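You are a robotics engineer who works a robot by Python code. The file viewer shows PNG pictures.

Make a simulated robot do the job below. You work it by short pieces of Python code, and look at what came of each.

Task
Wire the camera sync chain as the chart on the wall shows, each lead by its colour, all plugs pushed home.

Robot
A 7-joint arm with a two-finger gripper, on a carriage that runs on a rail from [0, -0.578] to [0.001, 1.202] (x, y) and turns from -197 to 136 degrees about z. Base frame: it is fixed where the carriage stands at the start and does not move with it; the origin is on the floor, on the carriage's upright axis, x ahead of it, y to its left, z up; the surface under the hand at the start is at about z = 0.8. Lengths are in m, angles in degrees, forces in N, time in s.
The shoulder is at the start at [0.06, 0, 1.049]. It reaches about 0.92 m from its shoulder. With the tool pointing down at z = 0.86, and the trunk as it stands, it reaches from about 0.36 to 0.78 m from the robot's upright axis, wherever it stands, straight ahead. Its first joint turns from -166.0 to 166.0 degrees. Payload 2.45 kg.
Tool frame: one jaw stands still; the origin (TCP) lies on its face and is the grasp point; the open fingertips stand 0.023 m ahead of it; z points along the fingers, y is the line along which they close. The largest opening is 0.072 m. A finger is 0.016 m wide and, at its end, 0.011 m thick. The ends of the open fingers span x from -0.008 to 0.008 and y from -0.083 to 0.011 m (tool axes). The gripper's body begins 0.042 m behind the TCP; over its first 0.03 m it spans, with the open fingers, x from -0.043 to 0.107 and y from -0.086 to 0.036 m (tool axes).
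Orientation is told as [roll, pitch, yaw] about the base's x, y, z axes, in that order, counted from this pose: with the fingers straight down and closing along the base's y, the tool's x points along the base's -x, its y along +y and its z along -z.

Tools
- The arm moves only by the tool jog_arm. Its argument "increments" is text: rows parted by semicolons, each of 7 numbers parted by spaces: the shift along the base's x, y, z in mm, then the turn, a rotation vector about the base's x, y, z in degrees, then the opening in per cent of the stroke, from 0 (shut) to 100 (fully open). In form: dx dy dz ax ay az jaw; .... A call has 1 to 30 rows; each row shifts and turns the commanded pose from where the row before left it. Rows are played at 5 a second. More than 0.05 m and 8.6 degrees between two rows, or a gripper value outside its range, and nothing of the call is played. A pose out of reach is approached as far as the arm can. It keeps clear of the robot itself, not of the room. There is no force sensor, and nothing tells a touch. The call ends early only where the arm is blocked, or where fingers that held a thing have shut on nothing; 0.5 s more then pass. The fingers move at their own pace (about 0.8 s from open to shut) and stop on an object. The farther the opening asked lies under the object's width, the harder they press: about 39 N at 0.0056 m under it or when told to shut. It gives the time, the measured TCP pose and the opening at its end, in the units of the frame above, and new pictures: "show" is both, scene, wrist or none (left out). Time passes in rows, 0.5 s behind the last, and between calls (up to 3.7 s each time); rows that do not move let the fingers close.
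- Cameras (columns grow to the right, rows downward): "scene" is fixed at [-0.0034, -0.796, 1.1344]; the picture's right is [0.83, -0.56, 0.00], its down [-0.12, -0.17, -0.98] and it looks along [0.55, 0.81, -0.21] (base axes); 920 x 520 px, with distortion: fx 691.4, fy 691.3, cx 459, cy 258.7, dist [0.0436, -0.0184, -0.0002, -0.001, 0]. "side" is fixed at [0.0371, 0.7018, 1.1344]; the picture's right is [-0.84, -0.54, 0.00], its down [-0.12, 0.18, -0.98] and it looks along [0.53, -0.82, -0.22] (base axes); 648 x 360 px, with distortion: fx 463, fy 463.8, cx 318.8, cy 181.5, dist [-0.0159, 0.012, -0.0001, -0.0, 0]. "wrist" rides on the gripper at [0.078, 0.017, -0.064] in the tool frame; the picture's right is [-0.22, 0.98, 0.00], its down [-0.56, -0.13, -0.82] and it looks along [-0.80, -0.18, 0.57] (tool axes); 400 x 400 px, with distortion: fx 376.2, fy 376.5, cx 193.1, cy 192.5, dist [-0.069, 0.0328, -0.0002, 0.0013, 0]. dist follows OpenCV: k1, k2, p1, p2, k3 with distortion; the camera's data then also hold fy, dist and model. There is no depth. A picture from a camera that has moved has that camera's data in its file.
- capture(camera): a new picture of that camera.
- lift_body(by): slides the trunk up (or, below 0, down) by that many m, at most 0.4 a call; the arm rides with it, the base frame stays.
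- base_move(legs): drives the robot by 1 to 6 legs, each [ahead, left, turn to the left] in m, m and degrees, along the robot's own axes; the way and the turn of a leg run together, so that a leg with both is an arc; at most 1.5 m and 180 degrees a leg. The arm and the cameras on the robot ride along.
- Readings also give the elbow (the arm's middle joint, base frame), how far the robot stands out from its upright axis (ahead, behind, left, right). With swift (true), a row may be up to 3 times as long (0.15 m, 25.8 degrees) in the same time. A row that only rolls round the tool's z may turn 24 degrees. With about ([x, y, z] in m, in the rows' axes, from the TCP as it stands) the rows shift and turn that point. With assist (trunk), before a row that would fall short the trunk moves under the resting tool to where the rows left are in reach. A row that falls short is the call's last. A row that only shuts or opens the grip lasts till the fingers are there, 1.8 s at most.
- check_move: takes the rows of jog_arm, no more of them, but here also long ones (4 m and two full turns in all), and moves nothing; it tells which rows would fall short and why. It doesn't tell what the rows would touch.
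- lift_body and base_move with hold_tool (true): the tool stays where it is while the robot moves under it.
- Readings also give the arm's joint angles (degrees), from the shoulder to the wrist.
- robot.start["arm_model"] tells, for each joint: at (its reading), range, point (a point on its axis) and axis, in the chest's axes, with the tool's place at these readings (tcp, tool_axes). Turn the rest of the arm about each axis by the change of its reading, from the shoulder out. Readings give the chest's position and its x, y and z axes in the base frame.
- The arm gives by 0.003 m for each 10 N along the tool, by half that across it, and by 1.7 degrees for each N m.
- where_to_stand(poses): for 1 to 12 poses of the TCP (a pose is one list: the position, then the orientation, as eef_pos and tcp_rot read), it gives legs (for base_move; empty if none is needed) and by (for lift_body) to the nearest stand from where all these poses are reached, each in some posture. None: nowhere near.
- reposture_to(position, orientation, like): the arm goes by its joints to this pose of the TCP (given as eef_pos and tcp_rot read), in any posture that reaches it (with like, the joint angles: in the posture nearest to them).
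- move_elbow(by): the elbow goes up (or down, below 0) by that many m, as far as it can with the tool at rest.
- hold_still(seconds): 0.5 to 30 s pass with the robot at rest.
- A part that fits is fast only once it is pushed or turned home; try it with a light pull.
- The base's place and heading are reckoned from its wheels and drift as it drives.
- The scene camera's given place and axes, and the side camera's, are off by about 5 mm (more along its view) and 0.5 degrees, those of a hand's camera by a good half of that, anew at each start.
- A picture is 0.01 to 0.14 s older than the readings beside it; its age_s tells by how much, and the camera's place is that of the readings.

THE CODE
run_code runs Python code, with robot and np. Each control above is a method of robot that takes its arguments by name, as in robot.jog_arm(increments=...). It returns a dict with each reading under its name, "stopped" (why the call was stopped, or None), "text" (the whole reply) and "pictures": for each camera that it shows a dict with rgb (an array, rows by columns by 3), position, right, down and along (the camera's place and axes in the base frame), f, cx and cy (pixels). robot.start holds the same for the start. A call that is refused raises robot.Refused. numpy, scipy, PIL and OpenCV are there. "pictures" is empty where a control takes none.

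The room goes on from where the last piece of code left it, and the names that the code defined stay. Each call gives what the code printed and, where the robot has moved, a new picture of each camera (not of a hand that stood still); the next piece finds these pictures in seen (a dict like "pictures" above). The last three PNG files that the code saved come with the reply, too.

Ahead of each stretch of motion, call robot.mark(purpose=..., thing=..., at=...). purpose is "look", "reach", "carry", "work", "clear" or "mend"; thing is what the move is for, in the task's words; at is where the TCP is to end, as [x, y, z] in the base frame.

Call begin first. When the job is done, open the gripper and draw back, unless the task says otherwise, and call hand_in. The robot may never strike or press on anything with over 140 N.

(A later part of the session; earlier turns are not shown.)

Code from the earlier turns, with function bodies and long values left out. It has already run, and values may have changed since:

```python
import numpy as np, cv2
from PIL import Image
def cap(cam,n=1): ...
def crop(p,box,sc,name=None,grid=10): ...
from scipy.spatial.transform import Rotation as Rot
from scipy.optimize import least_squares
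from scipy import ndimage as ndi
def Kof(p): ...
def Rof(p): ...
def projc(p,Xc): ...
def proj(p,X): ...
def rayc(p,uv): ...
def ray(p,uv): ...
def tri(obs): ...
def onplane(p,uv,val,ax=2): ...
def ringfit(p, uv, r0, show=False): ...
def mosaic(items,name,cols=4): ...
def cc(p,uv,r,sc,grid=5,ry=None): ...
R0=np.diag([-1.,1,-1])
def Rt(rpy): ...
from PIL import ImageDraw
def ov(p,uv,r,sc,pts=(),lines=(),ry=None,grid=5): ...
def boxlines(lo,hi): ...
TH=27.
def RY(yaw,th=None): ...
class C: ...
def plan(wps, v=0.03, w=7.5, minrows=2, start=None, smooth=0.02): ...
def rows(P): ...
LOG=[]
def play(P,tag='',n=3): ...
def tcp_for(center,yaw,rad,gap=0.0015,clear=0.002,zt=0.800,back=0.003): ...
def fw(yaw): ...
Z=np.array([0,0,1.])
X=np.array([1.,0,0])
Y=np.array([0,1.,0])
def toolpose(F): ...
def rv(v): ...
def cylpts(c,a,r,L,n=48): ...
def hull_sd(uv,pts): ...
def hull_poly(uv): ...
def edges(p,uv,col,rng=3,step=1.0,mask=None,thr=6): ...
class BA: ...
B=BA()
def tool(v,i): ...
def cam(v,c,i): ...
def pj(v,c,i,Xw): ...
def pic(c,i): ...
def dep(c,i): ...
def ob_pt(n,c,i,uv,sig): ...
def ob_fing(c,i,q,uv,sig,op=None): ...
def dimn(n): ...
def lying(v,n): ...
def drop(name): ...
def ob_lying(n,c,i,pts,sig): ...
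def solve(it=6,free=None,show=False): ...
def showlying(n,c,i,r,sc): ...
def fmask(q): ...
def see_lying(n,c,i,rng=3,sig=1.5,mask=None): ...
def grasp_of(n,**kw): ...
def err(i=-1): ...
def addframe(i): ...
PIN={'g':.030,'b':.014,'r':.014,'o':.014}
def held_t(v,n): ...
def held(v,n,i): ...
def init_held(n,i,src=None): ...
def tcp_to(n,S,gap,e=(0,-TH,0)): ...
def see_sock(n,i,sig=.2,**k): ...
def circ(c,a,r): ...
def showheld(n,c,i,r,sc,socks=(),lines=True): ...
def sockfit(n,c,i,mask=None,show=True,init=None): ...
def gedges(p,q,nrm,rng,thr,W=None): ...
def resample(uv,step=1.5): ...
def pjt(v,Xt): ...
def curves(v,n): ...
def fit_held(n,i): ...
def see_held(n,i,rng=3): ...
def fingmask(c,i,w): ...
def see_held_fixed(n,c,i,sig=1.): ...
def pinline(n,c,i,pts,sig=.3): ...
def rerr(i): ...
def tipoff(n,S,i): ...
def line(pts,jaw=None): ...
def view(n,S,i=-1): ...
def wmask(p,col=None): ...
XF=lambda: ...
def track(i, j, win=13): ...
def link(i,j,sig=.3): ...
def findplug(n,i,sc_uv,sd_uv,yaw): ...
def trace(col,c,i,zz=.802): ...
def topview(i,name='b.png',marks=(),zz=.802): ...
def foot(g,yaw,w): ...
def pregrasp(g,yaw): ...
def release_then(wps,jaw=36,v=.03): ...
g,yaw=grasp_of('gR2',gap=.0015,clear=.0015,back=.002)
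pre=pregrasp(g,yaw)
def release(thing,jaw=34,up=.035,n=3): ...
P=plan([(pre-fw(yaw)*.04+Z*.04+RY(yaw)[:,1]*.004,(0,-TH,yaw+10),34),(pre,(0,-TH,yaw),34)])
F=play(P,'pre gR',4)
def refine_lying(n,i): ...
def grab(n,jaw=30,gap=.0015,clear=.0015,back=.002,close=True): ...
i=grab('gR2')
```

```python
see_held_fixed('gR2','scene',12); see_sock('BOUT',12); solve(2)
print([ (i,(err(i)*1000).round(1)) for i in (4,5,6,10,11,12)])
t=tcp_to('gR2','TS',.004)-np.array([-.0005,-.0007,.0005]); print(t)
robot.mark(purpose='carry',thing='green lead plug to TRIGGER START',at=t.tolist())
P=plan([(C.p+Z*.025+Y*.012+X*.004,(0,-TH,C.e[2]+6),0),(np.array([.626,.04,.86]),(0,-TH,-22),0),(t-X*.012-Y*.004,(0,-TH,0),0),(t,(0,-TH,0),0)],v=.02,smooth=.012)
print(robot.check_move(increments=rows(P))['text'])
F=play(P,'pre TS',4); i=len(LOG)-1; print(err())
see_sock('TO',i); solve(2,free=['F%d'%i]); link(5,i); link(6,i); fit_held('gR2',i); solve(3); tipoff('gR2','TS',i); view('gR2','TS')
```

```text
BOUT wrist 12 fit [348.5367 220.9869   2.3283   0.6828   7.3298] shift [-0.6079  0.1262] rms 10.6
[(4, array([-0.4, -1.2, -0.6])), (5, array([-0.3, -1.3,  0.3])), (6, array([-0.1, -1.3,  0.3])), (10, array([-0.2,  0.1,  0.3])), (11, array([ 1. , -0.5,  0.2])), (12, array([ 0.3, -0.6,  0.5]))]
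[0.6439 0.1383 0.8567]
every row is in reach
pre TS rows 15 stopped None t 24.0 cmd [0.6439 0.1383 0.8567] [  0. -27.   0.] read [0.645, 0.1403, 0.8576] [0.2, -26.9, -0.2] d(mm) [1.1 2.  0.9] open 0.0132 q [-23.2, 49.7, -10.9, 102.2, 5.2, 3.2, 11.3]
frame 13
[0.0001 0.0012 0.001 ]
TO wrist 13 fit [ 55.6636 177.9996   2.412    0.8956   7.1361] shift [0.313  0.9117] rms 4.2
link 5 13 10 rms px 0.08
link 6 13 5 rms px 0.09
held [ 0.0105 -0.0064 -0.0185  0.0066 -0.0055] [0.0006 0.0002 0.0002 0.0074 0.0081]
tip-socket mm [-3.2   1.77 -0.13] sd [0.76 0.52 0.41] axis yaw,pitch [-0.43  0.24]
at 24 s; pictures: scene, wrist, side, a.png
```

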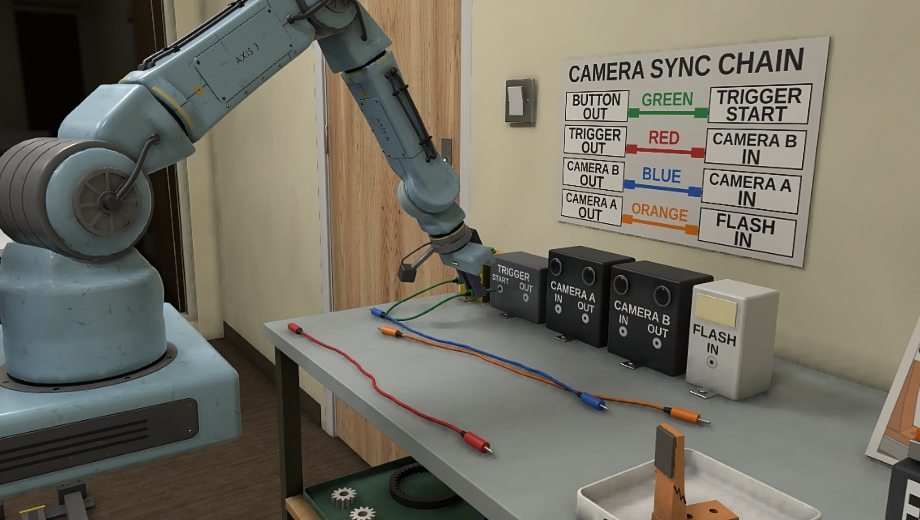

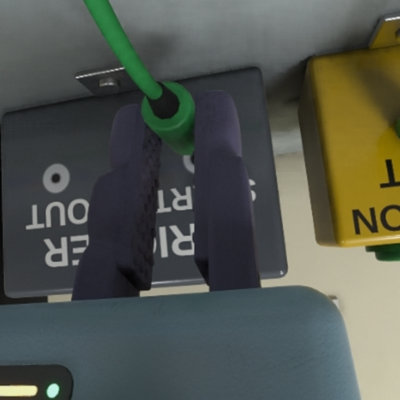

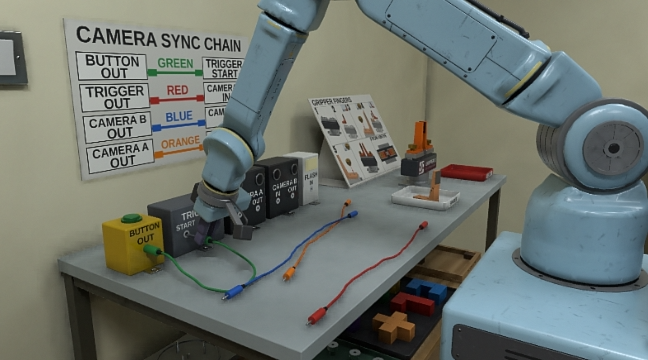

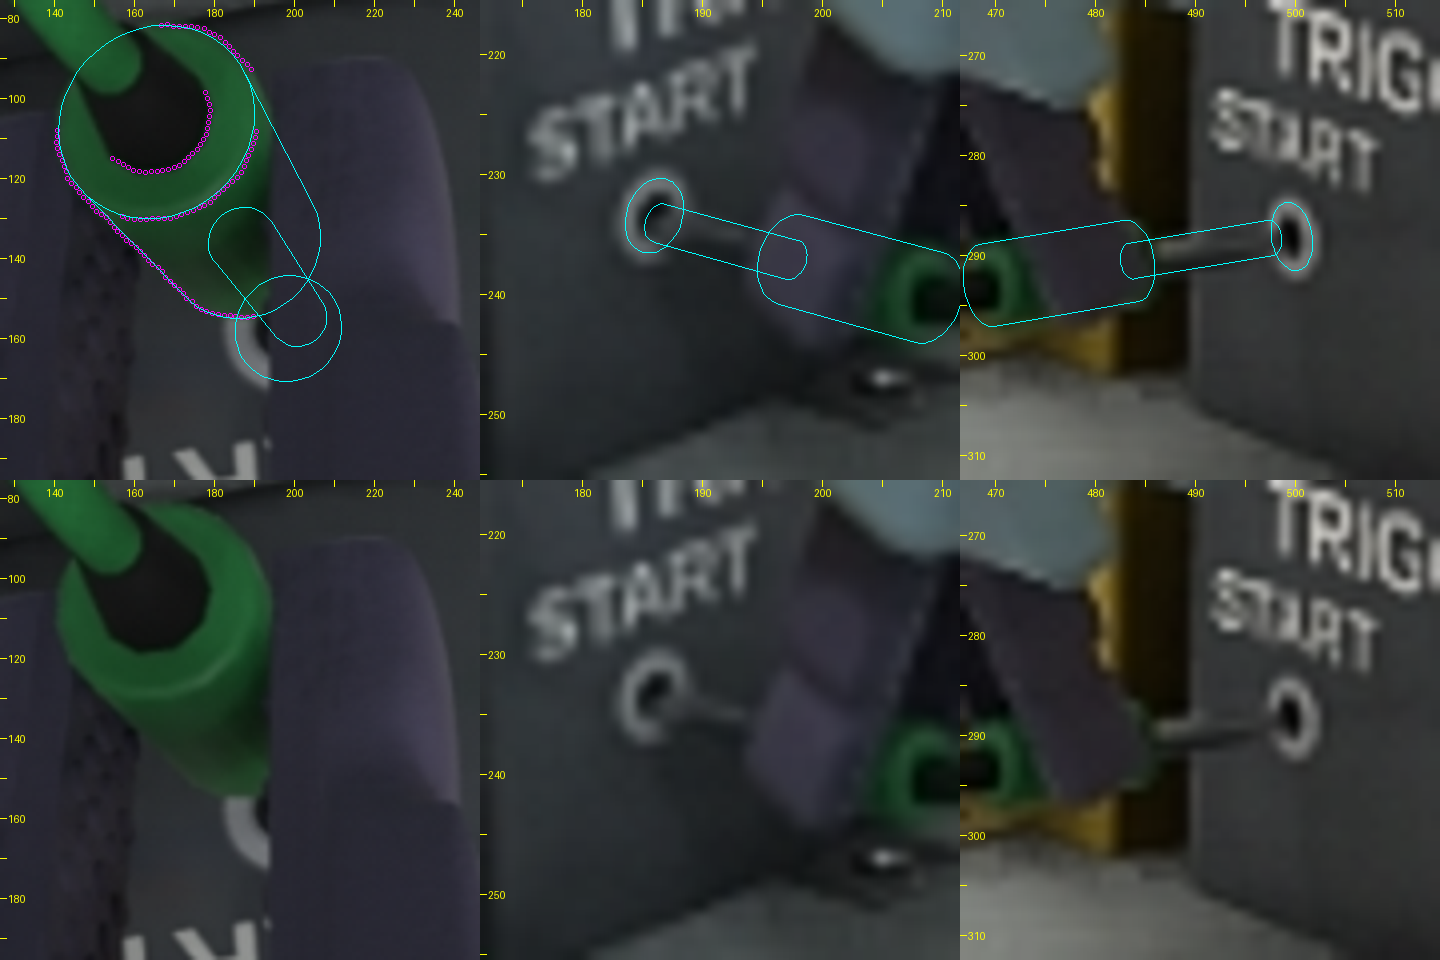

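```python
BIAS=np.array([0,-.0002,.0001])
def measure(n,S,socks=(),links=(),refit=False):
    i=len(LOG)-1; err(i)
    for s_ in socks: see_sock(s_,i)
    solve(2,free=['F%d'%i])
    for k in links: link(k,i)
    if refit: fit_held(n,i)
    solve(2); print('err',(err(i)*1000).round(2),rerr(i).round(2)); d=tipoff(n,S,i); view(n,S); return d
d=tipoff('gR2','TS',13)
b=C.p-(d-BIAS)-X*.001
F=play(line([(C.p+b)/2,b]),'centre TS',4); d=measure('gR2','TS',['TO'],[13])
```

```text
tip-socket mm [-3.2   1.77 -0.13] sd [0.76 0.52 0.41] axis yaw,pitch [-0.43  0.24]
centre TS rows 2 stopped None t 24.7 cmd [0.6461 0.1364 0.8569] [  0. -27.   0.] read [0.6452, 0.1385, 0.8565] [0.2, -26.9, -0.3] d(mm) [-0.9  2.1 -0.4] open 0.0132 q [-22.8, 49.8, -10.8, 102.0, 5.1, 3.4, 11.1]
frame 14
TO wrist 14 fit [ 57.4768 177.3026   2.4186   0.8904   7.1471] shift [ 2.0282 -0.2322] rms 4.4
link 13 14 30 rms px 0.06
err [-0.26  1.21  0.07] [-0.05  0.04 -0.17]
tip-socket mm [-1.43 -0.22 -0.34] sd [0.76 0.52 0.41] axis yaw,pitch [-0.51  0.31]
at 25 s; pictures: scene, wrist, side, a.png
```

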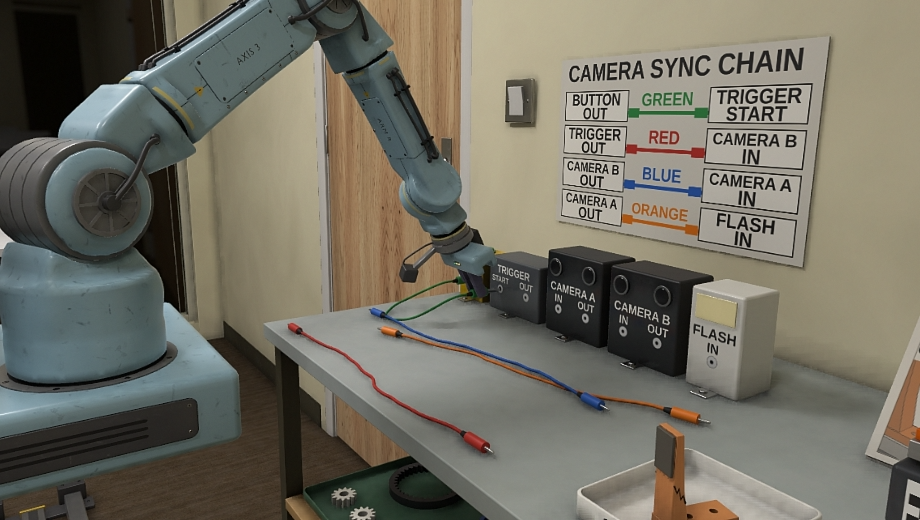

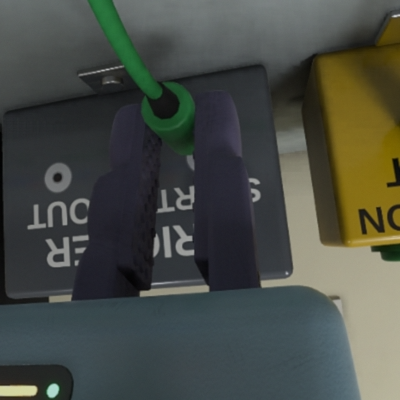

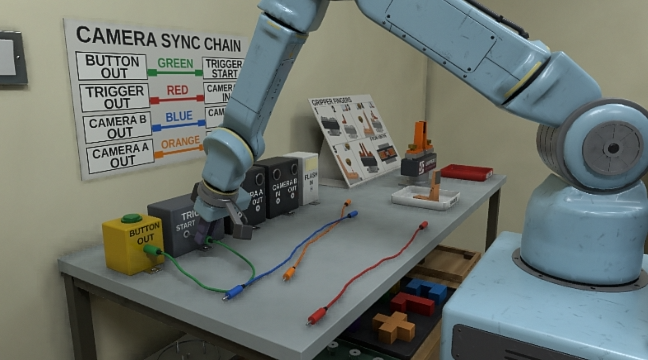

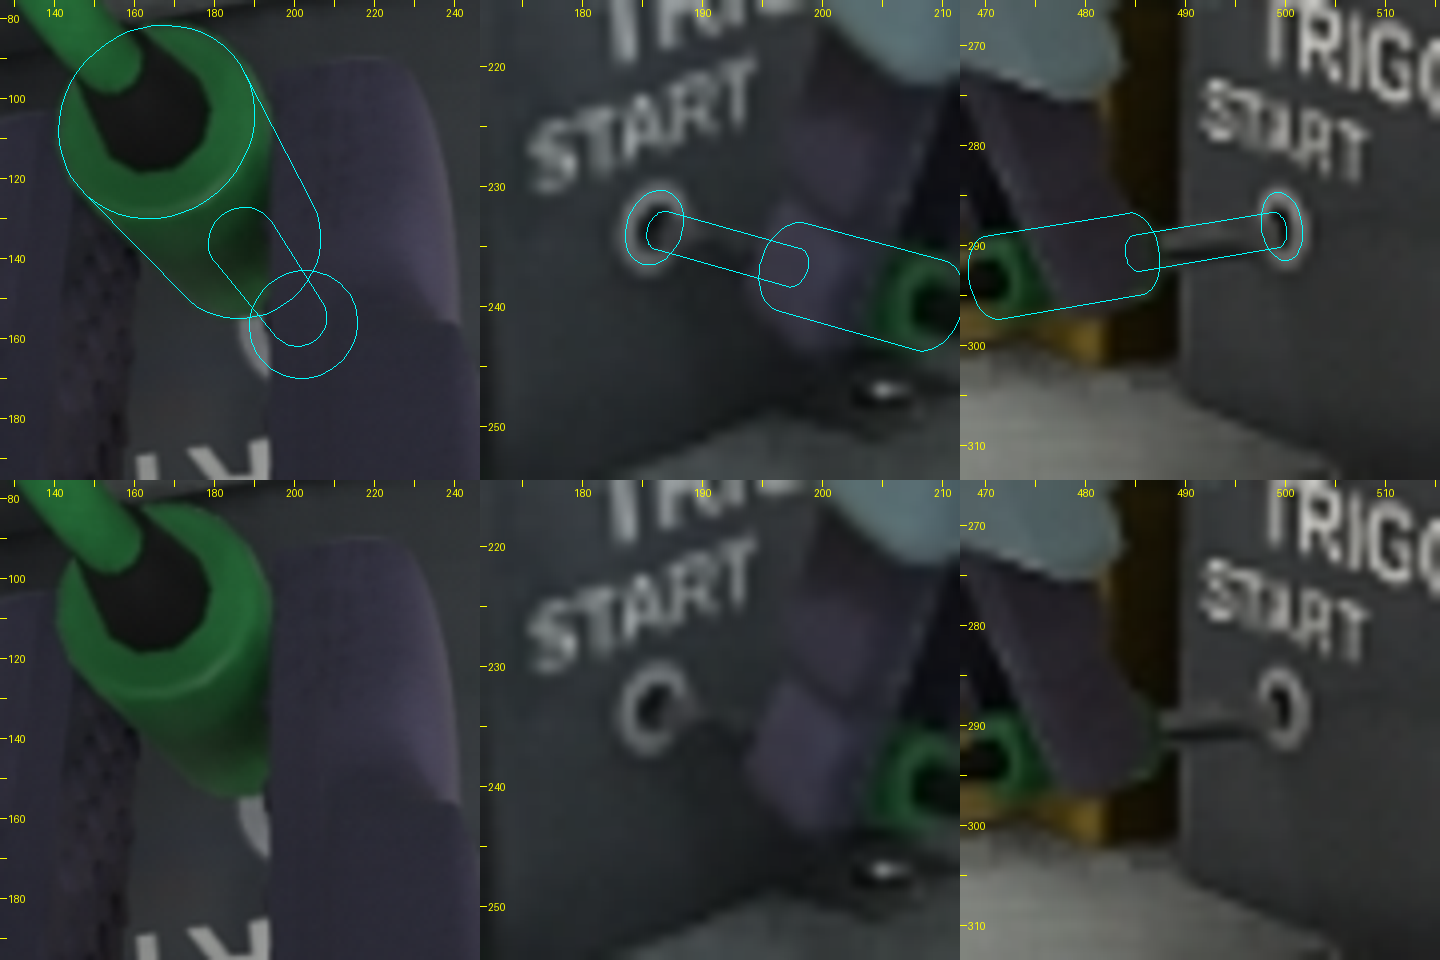

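```python
def slip(i,j):
    # pixel shift of the held plug's rear face between two hand pictures
    f=lambda k:np.log(LOG[k]['wrist']['rgb'].astype(np.float32).max(2)+15)
    a,b_=f(i),f(j); best=None
    ys,xs=np.mgrid[100:132,152:188].astype(float)
    def res(q):
        w=ndi.map_coordinates(b_,[ys+q[1]+q[4]*(ys-110),xs+q[0]+q[4]*(xs-167)],order=1); return (w*q[2]+q[3]-a[100:132,152:188]).ravel()
    r=least_squares(res,[0.1,0.1,1,0,0],diff_step=None); print('slip px',r.x[:2].round(2),'scale',r.x[4].round(3)); return np.linalg.norm(r.x[:2])
def insert(n,S,d,label,socks=(),over=.0028):
    i0=len(LOG)-1; b=C.p-(d-BIAS); L=PIN[n[0]]   # b: command that puts the tip at the mouth
    robot.mark(purpose='work',thing=label,at=(b+X*L).tolist())
    play(line([b-X*.0003,b+X*.002,b+X*.0045]),'in '+S,4); d1=measure(n,S,socks,[i0]); sl=slip(i0,i0+1)
    if abs(d1[0]-.0045)>.001 or sl>1.2: print('NOT FREE'); return b
    st=[.009,.015,.021,.026,.030] if L>.02 else [.008,.0115,.014]
    play(line([b+X*q for q in st+[L+over,L+over]]),'home '+S,4); measure(n,S,(),[i0,i0+1]); slip(i0,i0+2); return b
b=insert('gR2','TS',d,'push green plug home in TRIGGER START',['TO'])
```

```text
in TS rows 3 stopped None t 25.6 cmd [0.6521 0.1364 0.8574] [  0. -27.   0.] read [0.651, 0.138, 0.8581] [0.0, -27.0, 0.0] d(mm) [-1.1  1.6  0.7] open 0.0132 q [-22.2, 50.1, -10.5, 100.8, 4.7, 4.1, 10.7]
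frame 15
TO wrist 15 fit [ 50.6961 173.7091   2.4388   0.9217   7.1391] shift [-0.5857  2.1482] rms 4.4
link 14 15 32 rms px 0.07
err [-0.67  0.9   0.44] [0.01 0.02 0.04]
tip-socket mm [ 4.14 -0.28  0.42] sd [0.76 0.52 0.42] axis yaw,pitch [-0.31  0.33]
slip px [0.09 0.09] scale -0.009
home TS rows 7 stopped None t 27.3 cmd [0.6804 0.1364 0.8574] [  0. -27.   0.] read [0.6762, 0.1373, 0.8589] [0.2, -26.6, -0.1] d(mm) [-4.2  0.9  1.5] open 0.0132 q [-21.0, 52.3, -10.1, 94.8, 3.3, 8.8, 9.1]
frame 16
link 14 16 16 rms px 0.1
link 15 16 26 rms px 0.12
err [-4.21  1.16  0.51] [ 0.03  0.31 -0.05]
tip-socket mm [28.86 -0.19  0.17] sd [0.76 0.51 0.42] axis yaw,pitch [-0.42  0.02]
slip px [0.05 0.1 ] scale -0.074
at 27 s; pictures: scene, wrist, side, a.png
```

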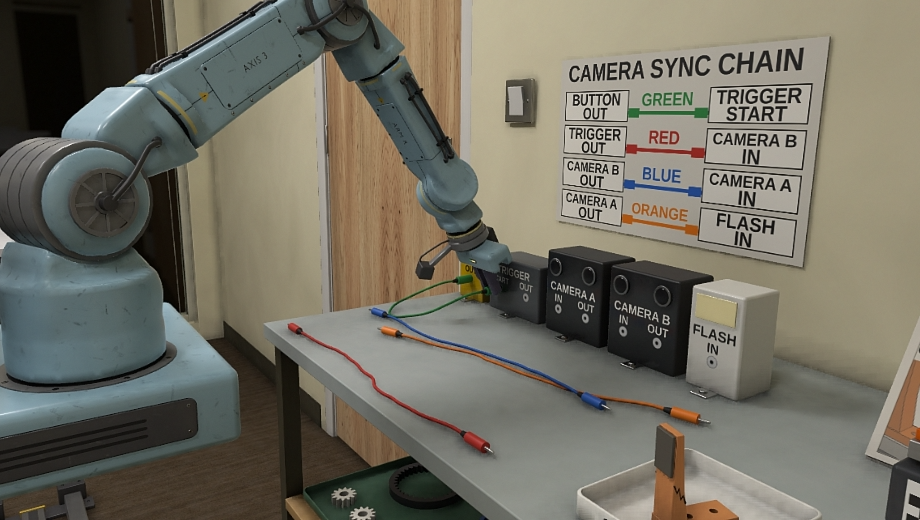

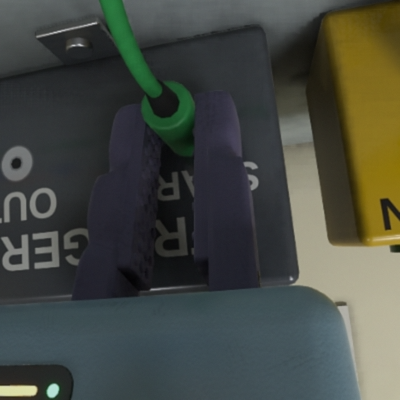

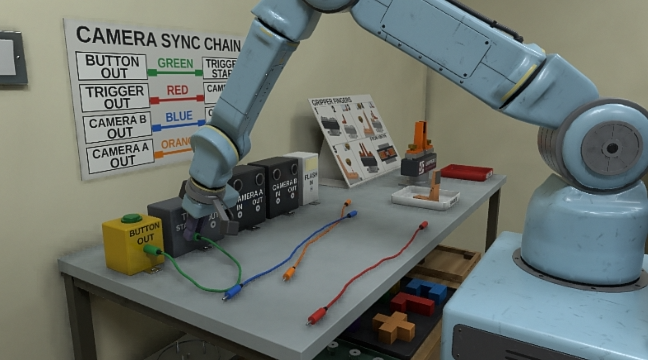

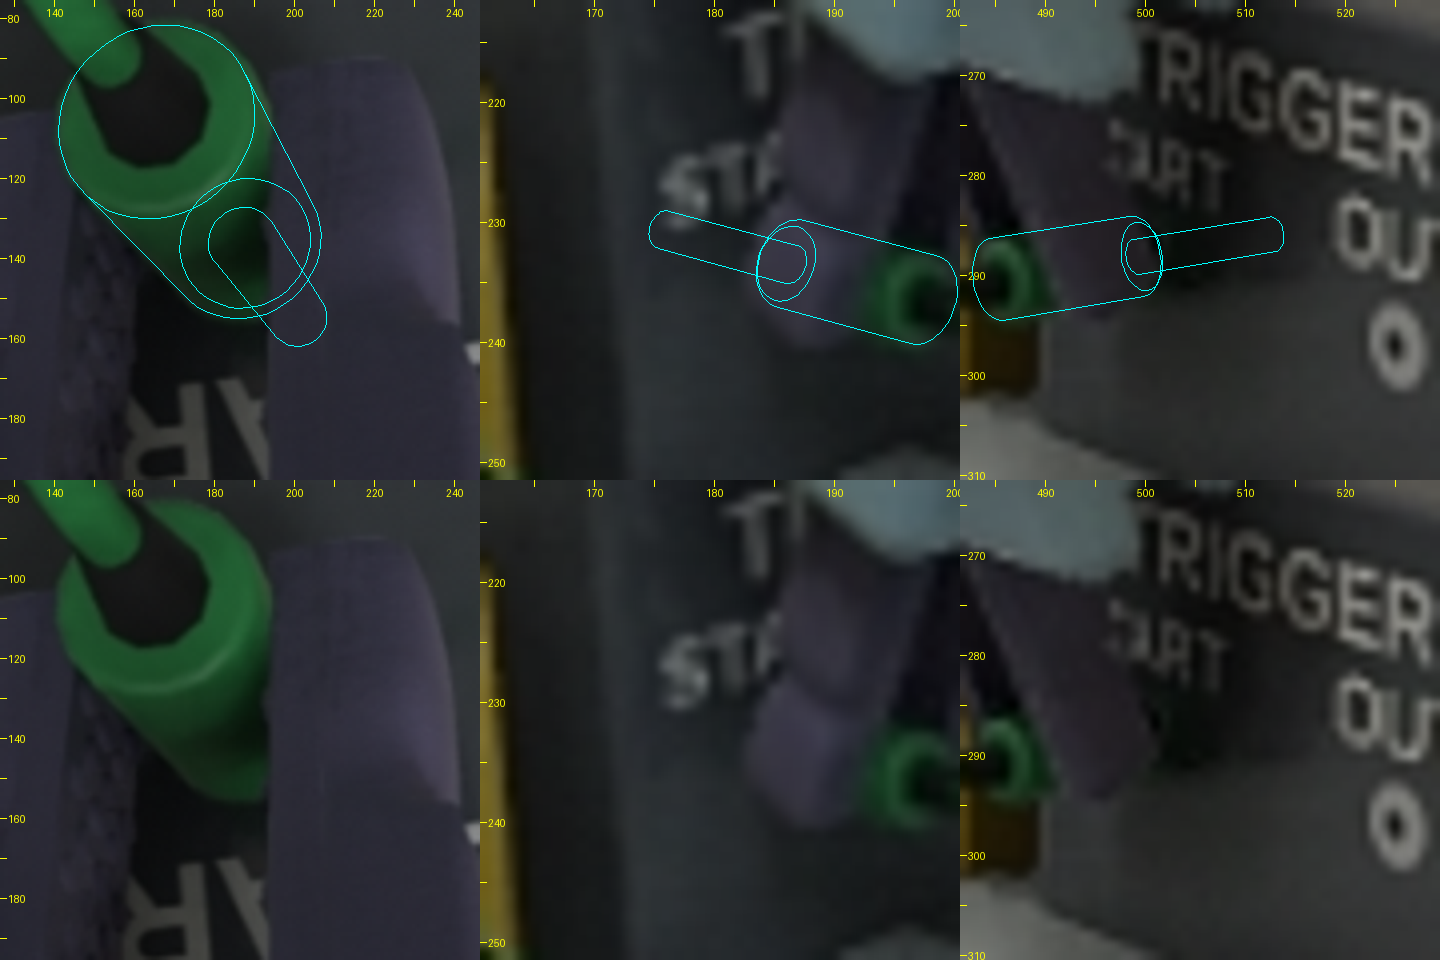

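```python
def pull(n,S,amt=.001):
    i=len(LOG)-1; T,R=tool(B.v,i); b=C.p.copy(); b[0]=T[0]-amt
    play(line([(C.p+b)/2,b,b]),'pull '+S,4); err(); link(i,i+1); solve(2); d0=tipoff(n,S,i); d1=tipoff(n,S,i+1); print('moved back mm',round((d0-d1)[0]*1000,2),'err',err()*1000); view(n,S); return (d0-d1)[0]
see_sock('TO',16)
pull('gR2','TS'); topview(len(LOG)-1)
```

```text
TO wrist 16 fit [ 16.3628 163.0038   2.4112   0.9793   7.1012] shift [ 0.1821 -0.2527] rms 4.3
pull TS rows 3 stopped None t 27.9 cmd [0.6752 0.1364 0.8574] [  0. -27.   0.] read [0.676, 0.1371, 0.8586] [0.3, -27.2, 0.1] d(mm) [0.8 0.7 1.2] open 0.0132 q [-20.9, 52.1, -9.9, 95.4, 3.5, 7.8, 9.2]
frame 17
link 16 17 45 rms px 0.04
tip-socket mm [28.83 -0.18  0.2 ] sd [0.76 0.52 0.42] axis yaw,pitch [-0.39  0.02]
tip-socket mm [28.91 -0.15  0.3 ] sd [0.76 0.52 0.42] axis yaw,pitch [-0.16  0.42]
moved back mm -0.08 err [0.9941 0.9541 0.3663]
at 28 s; pictures: scene, wrist, side, a.png, b.png
```

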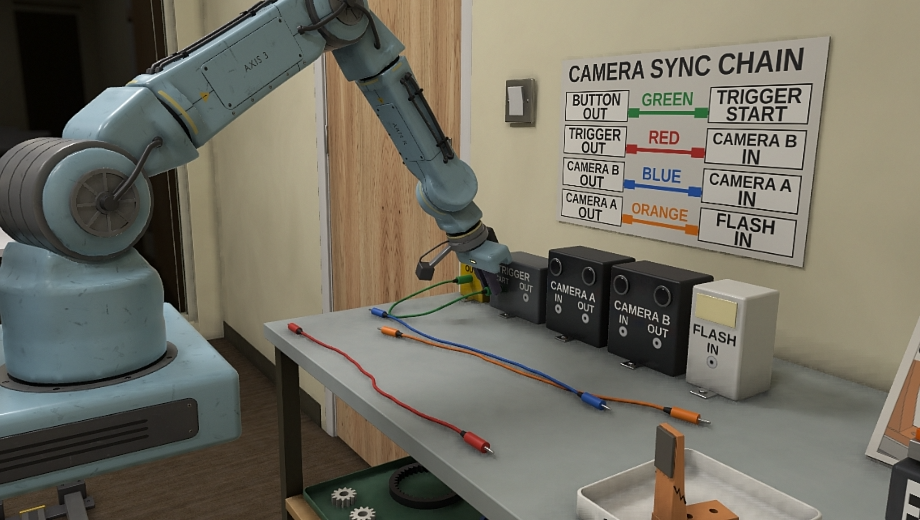

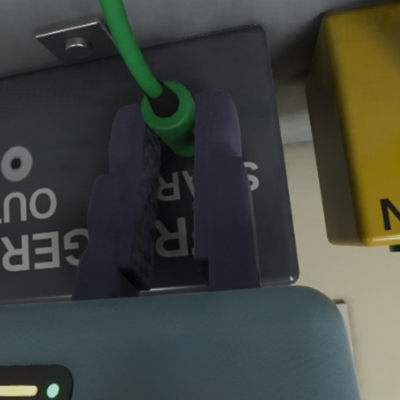

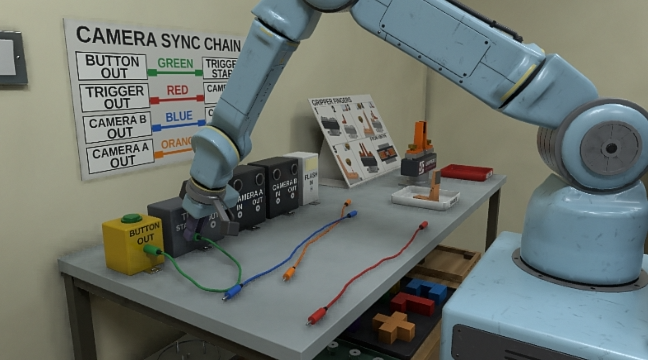

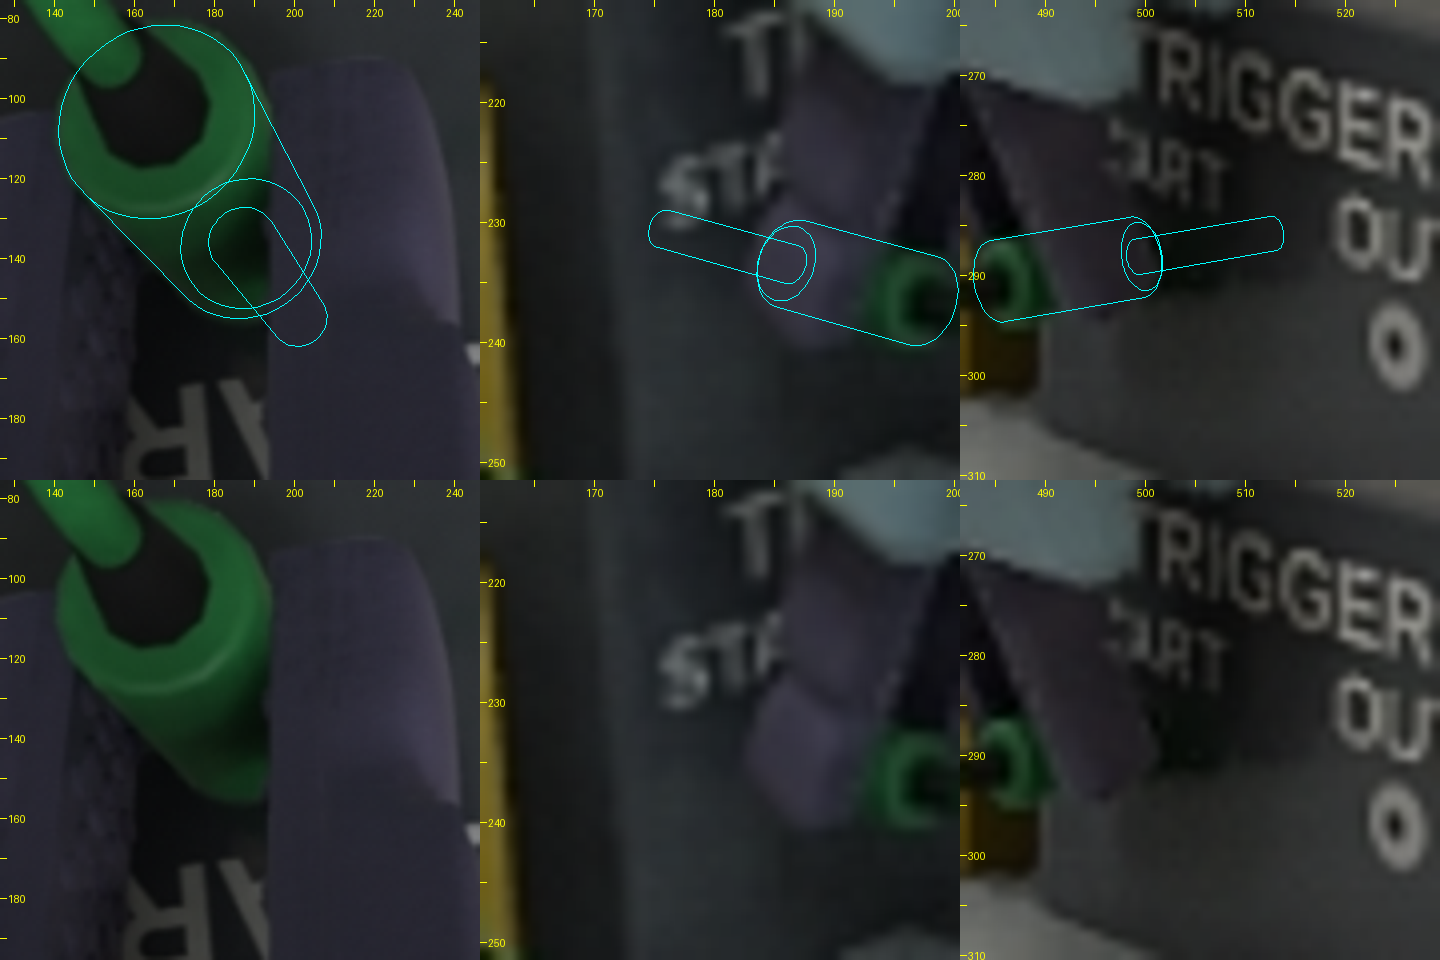

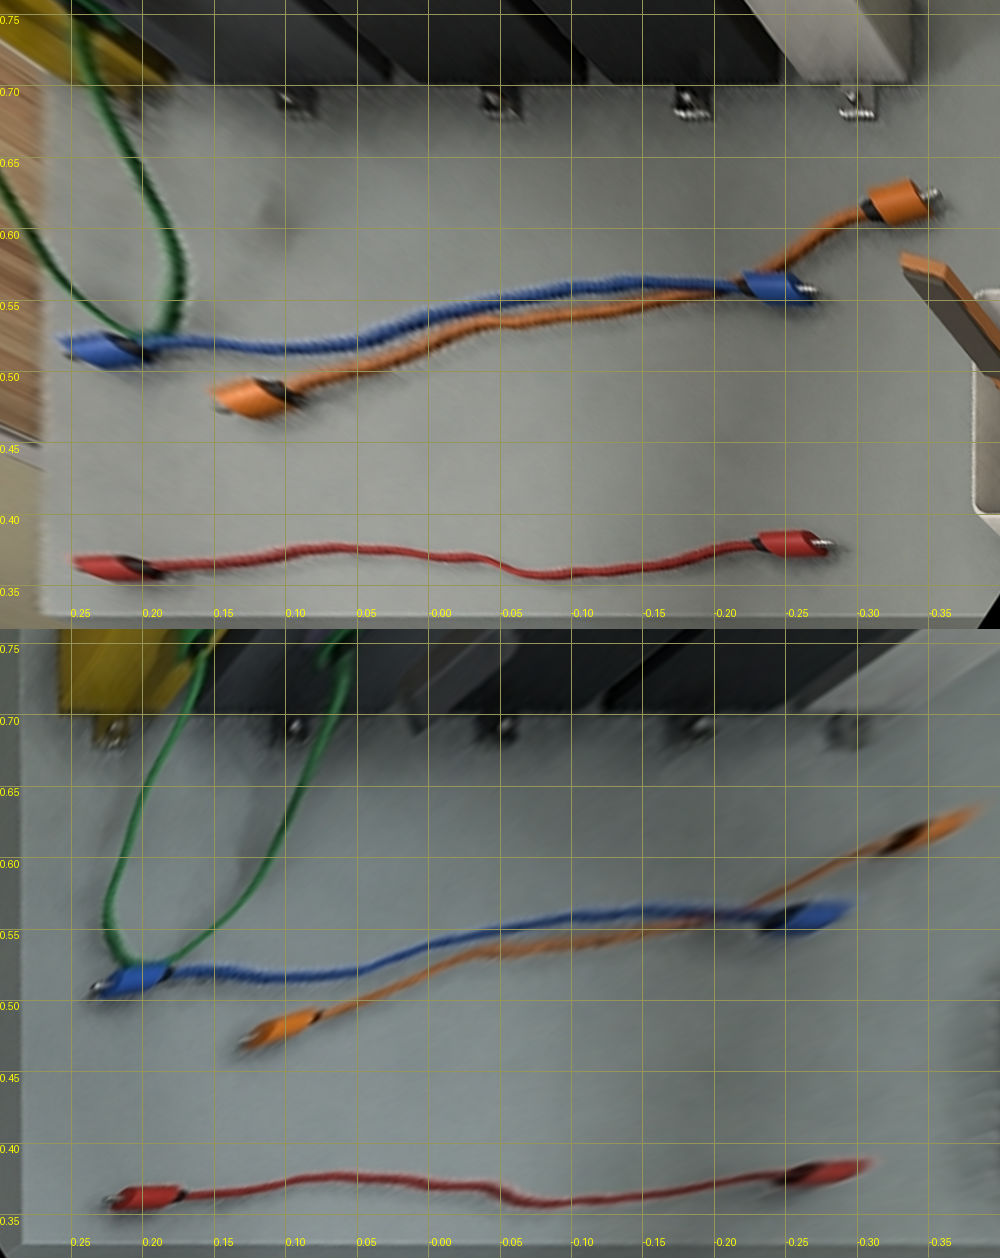

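```python
F=release('green lead plug in TRIGGER START'); err()
def goto(n,label,via=[],jaw=32,lead=10,hi=.04):
    g,yaw=grasp_of(n,gap=.0015,clear=.0015,back=.002); pre=pregrasp(g,yaw)
    P=plan(via+[(pre-fw(yaw)*.025+Z*hi+RY(yaw)[:,1]*.002,(0,-TH,yaw-np.sign(yaw-C.e[2])*lead),jaw),(pre,(0,-TH,yaw),jaw)])
    t=robot.check_move(increments=rows(P))['text']
    if 'every row' not in t: print(t); return None
    robot.mark(purpose='reach',thing=label,at=g.tolist())
    play(P,'pre '+n,4); i=len(LOG)-1; print(err()); refine_lying(n,i); return i
i=goto('rL','red lead, left plug')
def seated(S,c,i,r,sc,col):
    rr=.007 if col=='g' else .006
    uv=pj(B.v,c,i,cylpts(B.v[S]-X*.015,X,rr,.03)); return ov(LOG[i][c],uv.mean(0),r,sc,[],[hull_poly(uv)])
mosaic([showlying('rL','wrist',i,60,4),seated('TS','side',i,20,12,'g'),seated('TS','scene',i,20,12,'g'),cc(LOG[i-1]['wrist'],(180,60),60,4,10),seated('BO','side',i,20,12,'g'),seated('BO','scene',i,20,12,'g')],'a.png',3)
```

```text
release rows 4 stopped None t 29.4 cmd [0.6593 0.1394 0.8886] [  0. -27.   0.] read [0.6608, 0.1386, 0.8901] [-0.1, -27.0, -0.1] d(mm) [ 1.5 -0.8  1.5] open 0.0237 q [-22.8, 47.5, -11.5, 99.0, 3.2, 9.4, 9.3]
frame 18
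pre rL rows 15 stopped None t 32.5 cmd [0.3469 0.1736 0.8476] [  0.     -27.      93.0961] read [0.3553, 0.1518, 0.8817] [-0.2, -26.9, 82.1] d(mm) [  8.4 -21.8  34.1] open 0.0237 q [9.4, 36.4, 28.0, 146.8, -38.9, -15.2, -23.2]
t: 32.5
eef_pos: [0.3553, 0.1518, 0.8817]
tcp_rot: [-0.2, -26.9, 82.1]
opening: 0.0237
joint angles: [9.4, 36.4, 28.0, 146.8, -38.9, -15.2, -23.2]
elbow: [0.327, -0.0263, 1.3533]
out of reach, approached as far as the arm can: row 13 (row 13: joint 4 at its end (1 is at the shoulder); short by 0.011 m and 3.0 degrees)
joints allow a turn about the tool's z of: [310.0, -270.0]
trunk travel left (down, up): [-0.532, 0.058]
robot x, y, heading: [0.0028, 0.0008, -0.2]
stands out: [0.433, 0.228, 1.412, 0.788]
chest position: [-0.0001, -0.0003, 1.0486]
chest axes: [[1.0, 0.0, -0.0001], [0.0, 1.0, 0.0002], [0.0001, -0.0002, 1.0]]
frame 19
[ 0.0073 -0.023   0.0343]
rL [0.3584 0.2044] 91.85559641782675 [0.0002 0.0004 0.0097] err [ 0.0083 -0.0229  0.035 ]
at 32 s; pictures: scene, wrist, side, a.png
```

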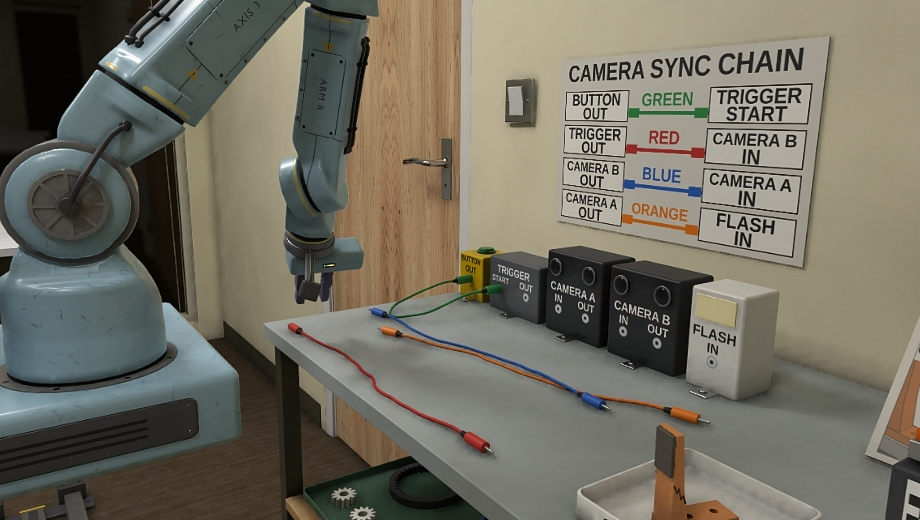

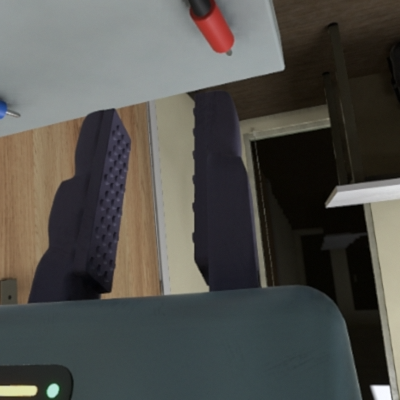

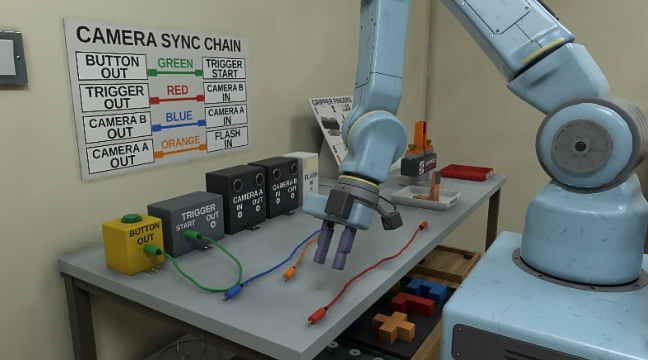

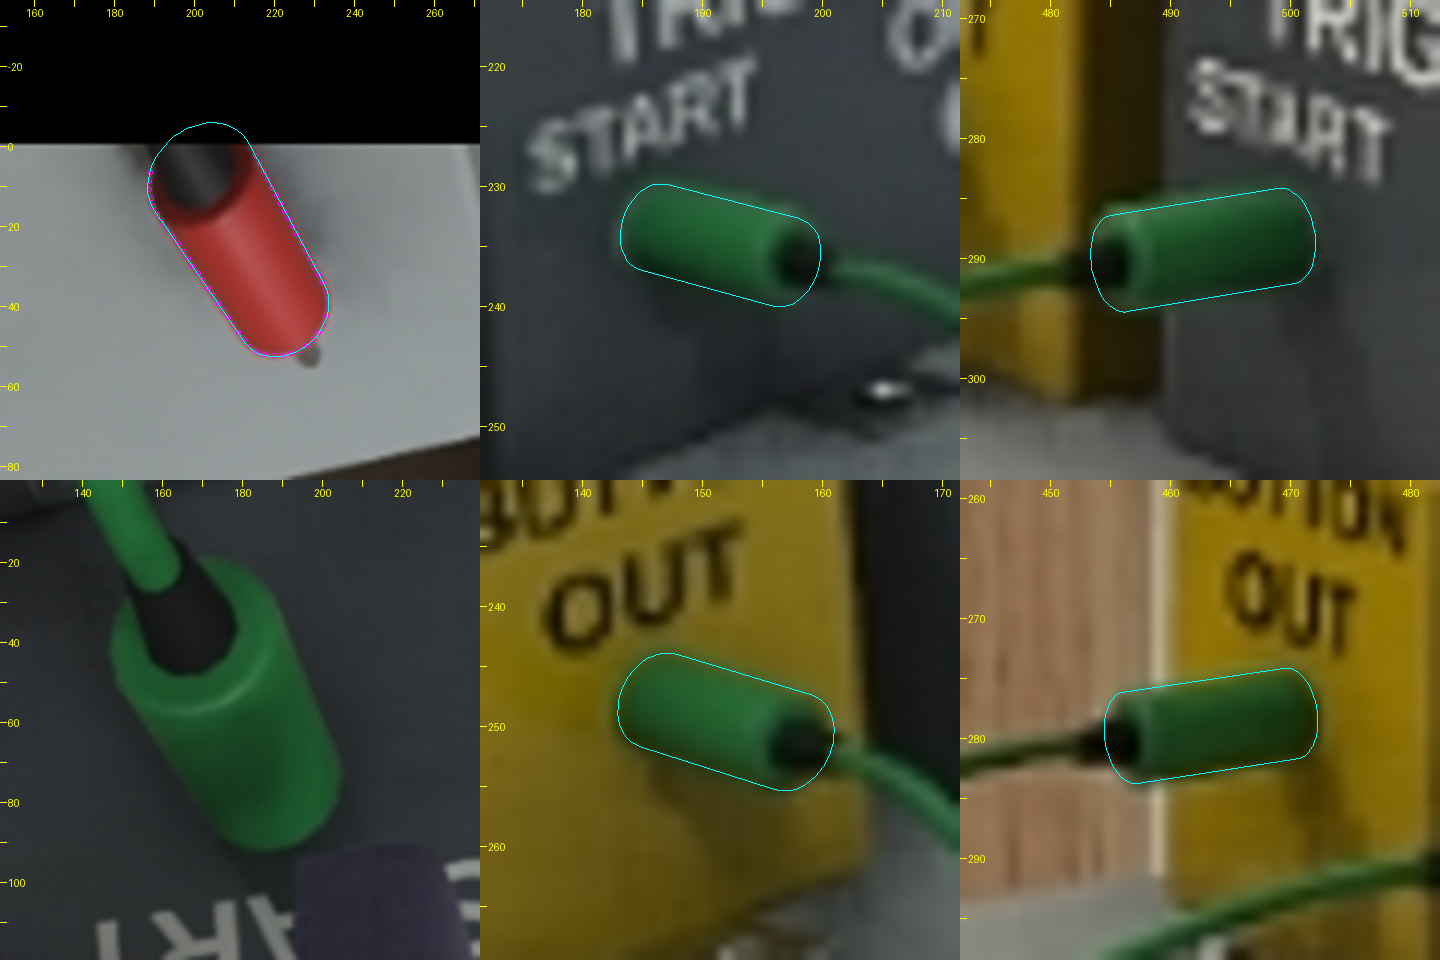

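```python
for dx in (0,-5,-10,-20,-30,-50): print(dx,robot.check_move(increments=f'{dx} 0 0 0 0 0 32')['text'])
T,R=tool(B.v,19); e=Rot.from_matrix(R@R0.T).as_euler('xyz',degrees=True); print(T,e)
PP=plan([(LOG[19]['p']-fw(93.1)*.025+Z*.04+RY(93.1)[:,1]*.002,(0,-TH,83.1),32),(LOG[19]['p'],(0,-TH,93.1),32)],start=(LOG[18]['p'],LOG[18]['e'],34)); print(PP[11:])
```

```text
0 every row is in reach
-5 would fall short: row 1 (row 1: joint 4 at its end (1 is at the shoulder); short by 0.004 m and 0.0 degrees; the last pose is in reach with the trunk moved by -0.05 m; with assist the robot looks for a place from which the rows are in reach)
-10 would fall short: row 1 (row 1: joint 4 at its end (1 is at the shoulder); short by 0.009 m and 0.0 degrees; the last pose is in reach with the trunk moved by -0.1 m; with assist the robot looks for a place from which the rows are in reach)
-20 would fall short: row 1 (row 1: joint 4 at its end (1 is at the shoulder); short by 0.019 m and 0.0 degrees; the last pose is in reach with the trunk moved by -0.15 m; with assist the robot looks for a place from which the rows are in reach)
-30 would fall short: row 1 (row 1: joint 4 at its end (1 is at the shoulder); short by 0.029 m and 0.0 degrees; the last pose is in reach with the trunk moved by -0.15 m; with assist the robot looks for a place from which the rows are in reach)
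-50 would fall short: row 1 (row 1: joint 4 at its end (1 is at the shoulder); short by 0.049 m and 0.0 degrees; the last pose is in reach with the trunk moved by -0.2 m; with assist the robot looks for a place from which the rows are in reach)
[0.3552 0.1507 0.8826] [ -0.3055 -26.8724  82.0953]
[[  0.3885   0.1473   0.8877   0.     -27.      71.8751  32.2702]
 [  0.3624   0.1481   0.8875   0.     -27.      78.8463  32.1033]
 [  0.347    0.1547   0.8777   0.     -27.      85.3876  32.0042]
 [  0.3467   0.1669   0.8582   0.     -27.      90.4395  32.    ]
 [  0.3469   0.1736   0.8476   0.     -27.      93.1     32.    ]]
at 32 s; pictures: scene, wrist, side
```

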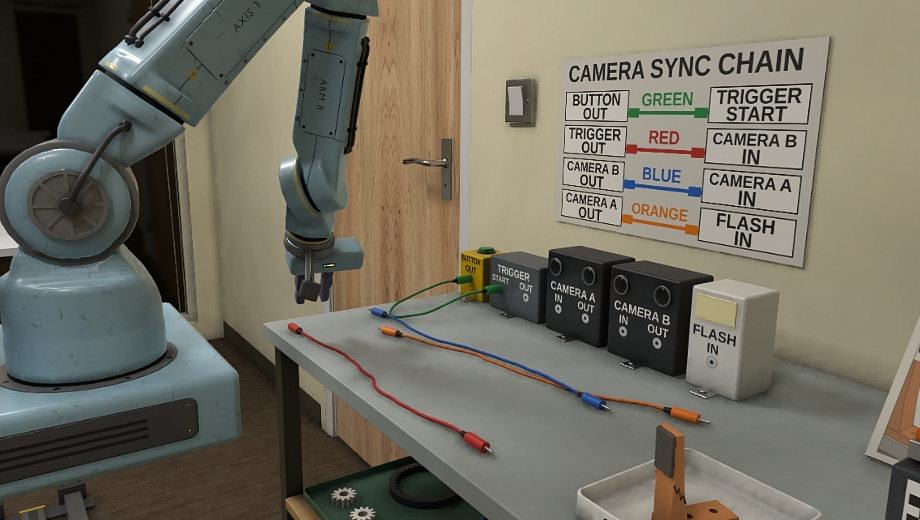

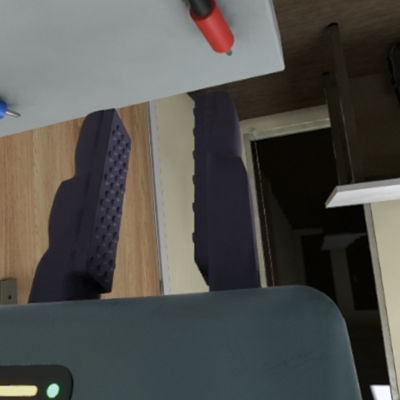

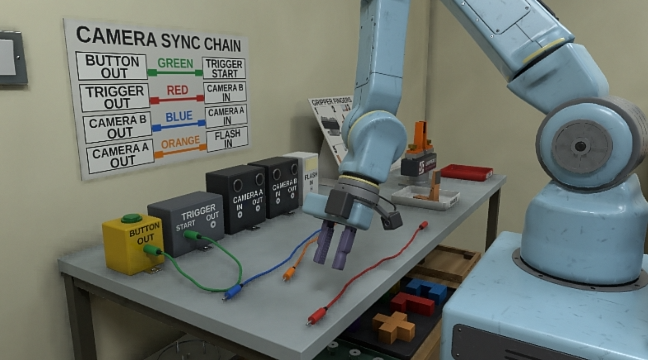

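```python
C.p=np.array([0.3552,0.1512,0.8822]); C.e=np.array([-.25,-26.9,82.1]); LOG[19]['p']=C.p.copy(); LOG[19]['e']=C.e.copy()
def ok(P):
    t=robot.check_move(increments=rows(P))['text']
    if t.strip()!='every row is in reach': print(t); return False
    return True
def goto(n,label,via=[],jaw=32,lead=10,hi=.04):
    g,yaw=grasp_of(n,gap=.0015,clear=.0015,back=.002); pre=pregrasp(g,yaw)
    w=[(pre-fw(yaw)*hi*.6+Z*hi+RY(yaw)[:,1]*.002,(0,-TH,yaw-np.sign(yaw-C.e[2])*lead),jaw)] if hi else []
    P=plan(via+w+[(pre,(0,-TH,yaw),jaw)],minrows=4)
    assert ok(P)
    robot.mark(purpose='reach',thing=label,at=g.tolist())
    play(P,'pre '+n,4); i=len(LOG)-1; print(err(),rerr(i)); refine_lying(n,i); return i
i=goto('rL','red lead, left plug',hi=0)
solve(2)
for k in ['wrist','zt','zs','rL','ds']: print(k,B.v[k],B.sd[k])
print(err(),rerr(i))
showlying('rL','wrist',i,60,5).save('a.png')
```

```text
pre rL rows 4 stopped None t 33.7 cmd [0.346  0.1739 0.8476] [  0.     -27.      91.8556] read [0.3472, 0.1734, 0.8465] [0.5, -27.2, 91.9] d(mm) [ 1.2 -0.5 -1.1] open 0.0237 q [2.3, 43.0, 23.3, 144.1, -42.4, -17.4, -26.9]
frame 20
[ 0.0007 -0.001  -0.0006] [0.1871 0.2611 0.2326]
rL [0.3583 0.2045] 91.87444781243195 [0.0001 0.0003 0.0069] err [ 0.0012 -0.0011 -0.0003]
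wrist [-0.001  -0.0012 -0.0027 -0.0011  0.0004 -0.0054] [0.0003 0.0005 0.0003 0.0015 0.0015 0.0009]
zt [0.7997] [0.0005]
zs [0.8391] [0.0005]
rL [0.3579 0.2045 1.6041] [0.0004 0.0006 0.0072]
ds [0.0058 0.0299] [0.     0.0001]
[ 0.0008 -0.0011 -0.0005] [0.1978 0.2576 0.2294]
at 34 s; pictures: scene, wrist, side, a.png
```

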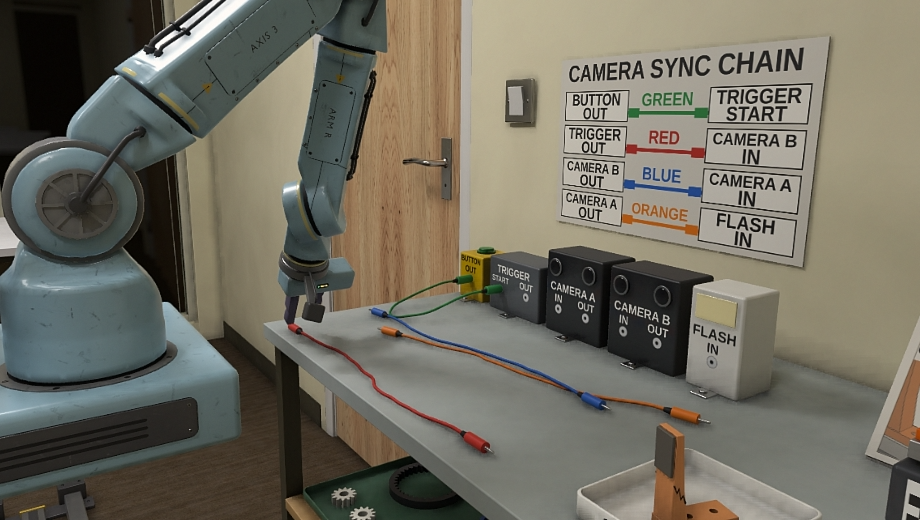

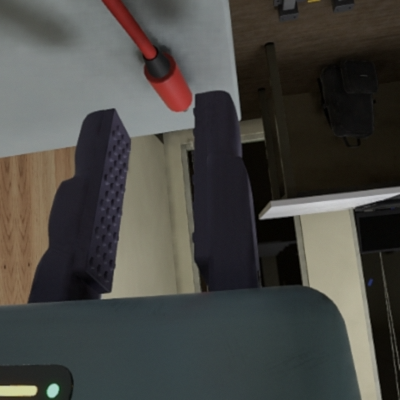

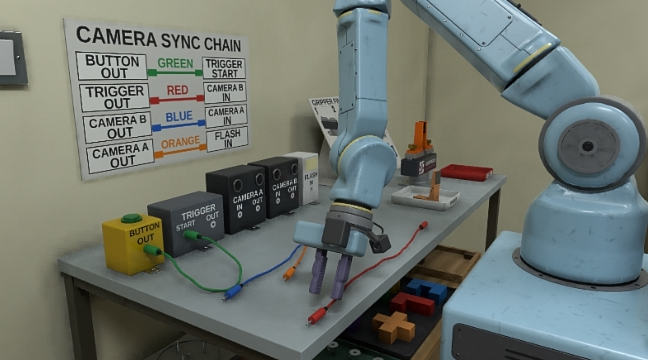

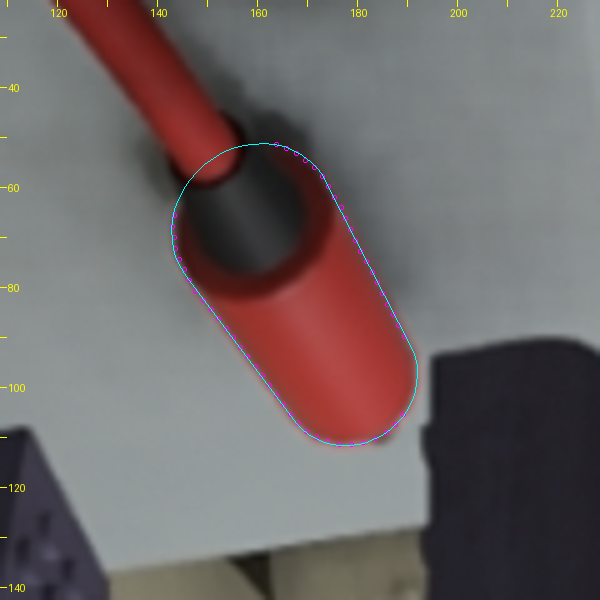

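```python
i=grab('rL',jaw=28,clear=.0013); print(rerr(i)); init_held('rL',i); fit_held('rL',i); view('rL','TO')
```

```text
grab rL rows 7 stopped None t 35.6 cmd [0.3502 0.1933 0.8256] [  0.     -27.      91.9075] read [0.3519, 0.1935, 0.8265] [0.5, -27.2, 91.9] d(mm) [1.7 0.2 0.9] open 0.0104 q [-3.4, 46.4, 20.2, 141.5, -38.0, -20.2, -27.7]
frame 21
[ 0.002  -0.0014  0.0003]
[0.1483 0.2169 0.2617]
held [ 0.0124 -0.0058 -0.02    0.      0.    ]
held [ 0.0123 -0.0054 -0.0203  0.0048 -0.0007] [0.0008 0.0002 0.0003 0.0106 0.0099]
at 36 s; pictures: scene, wrist, side, a.png
```

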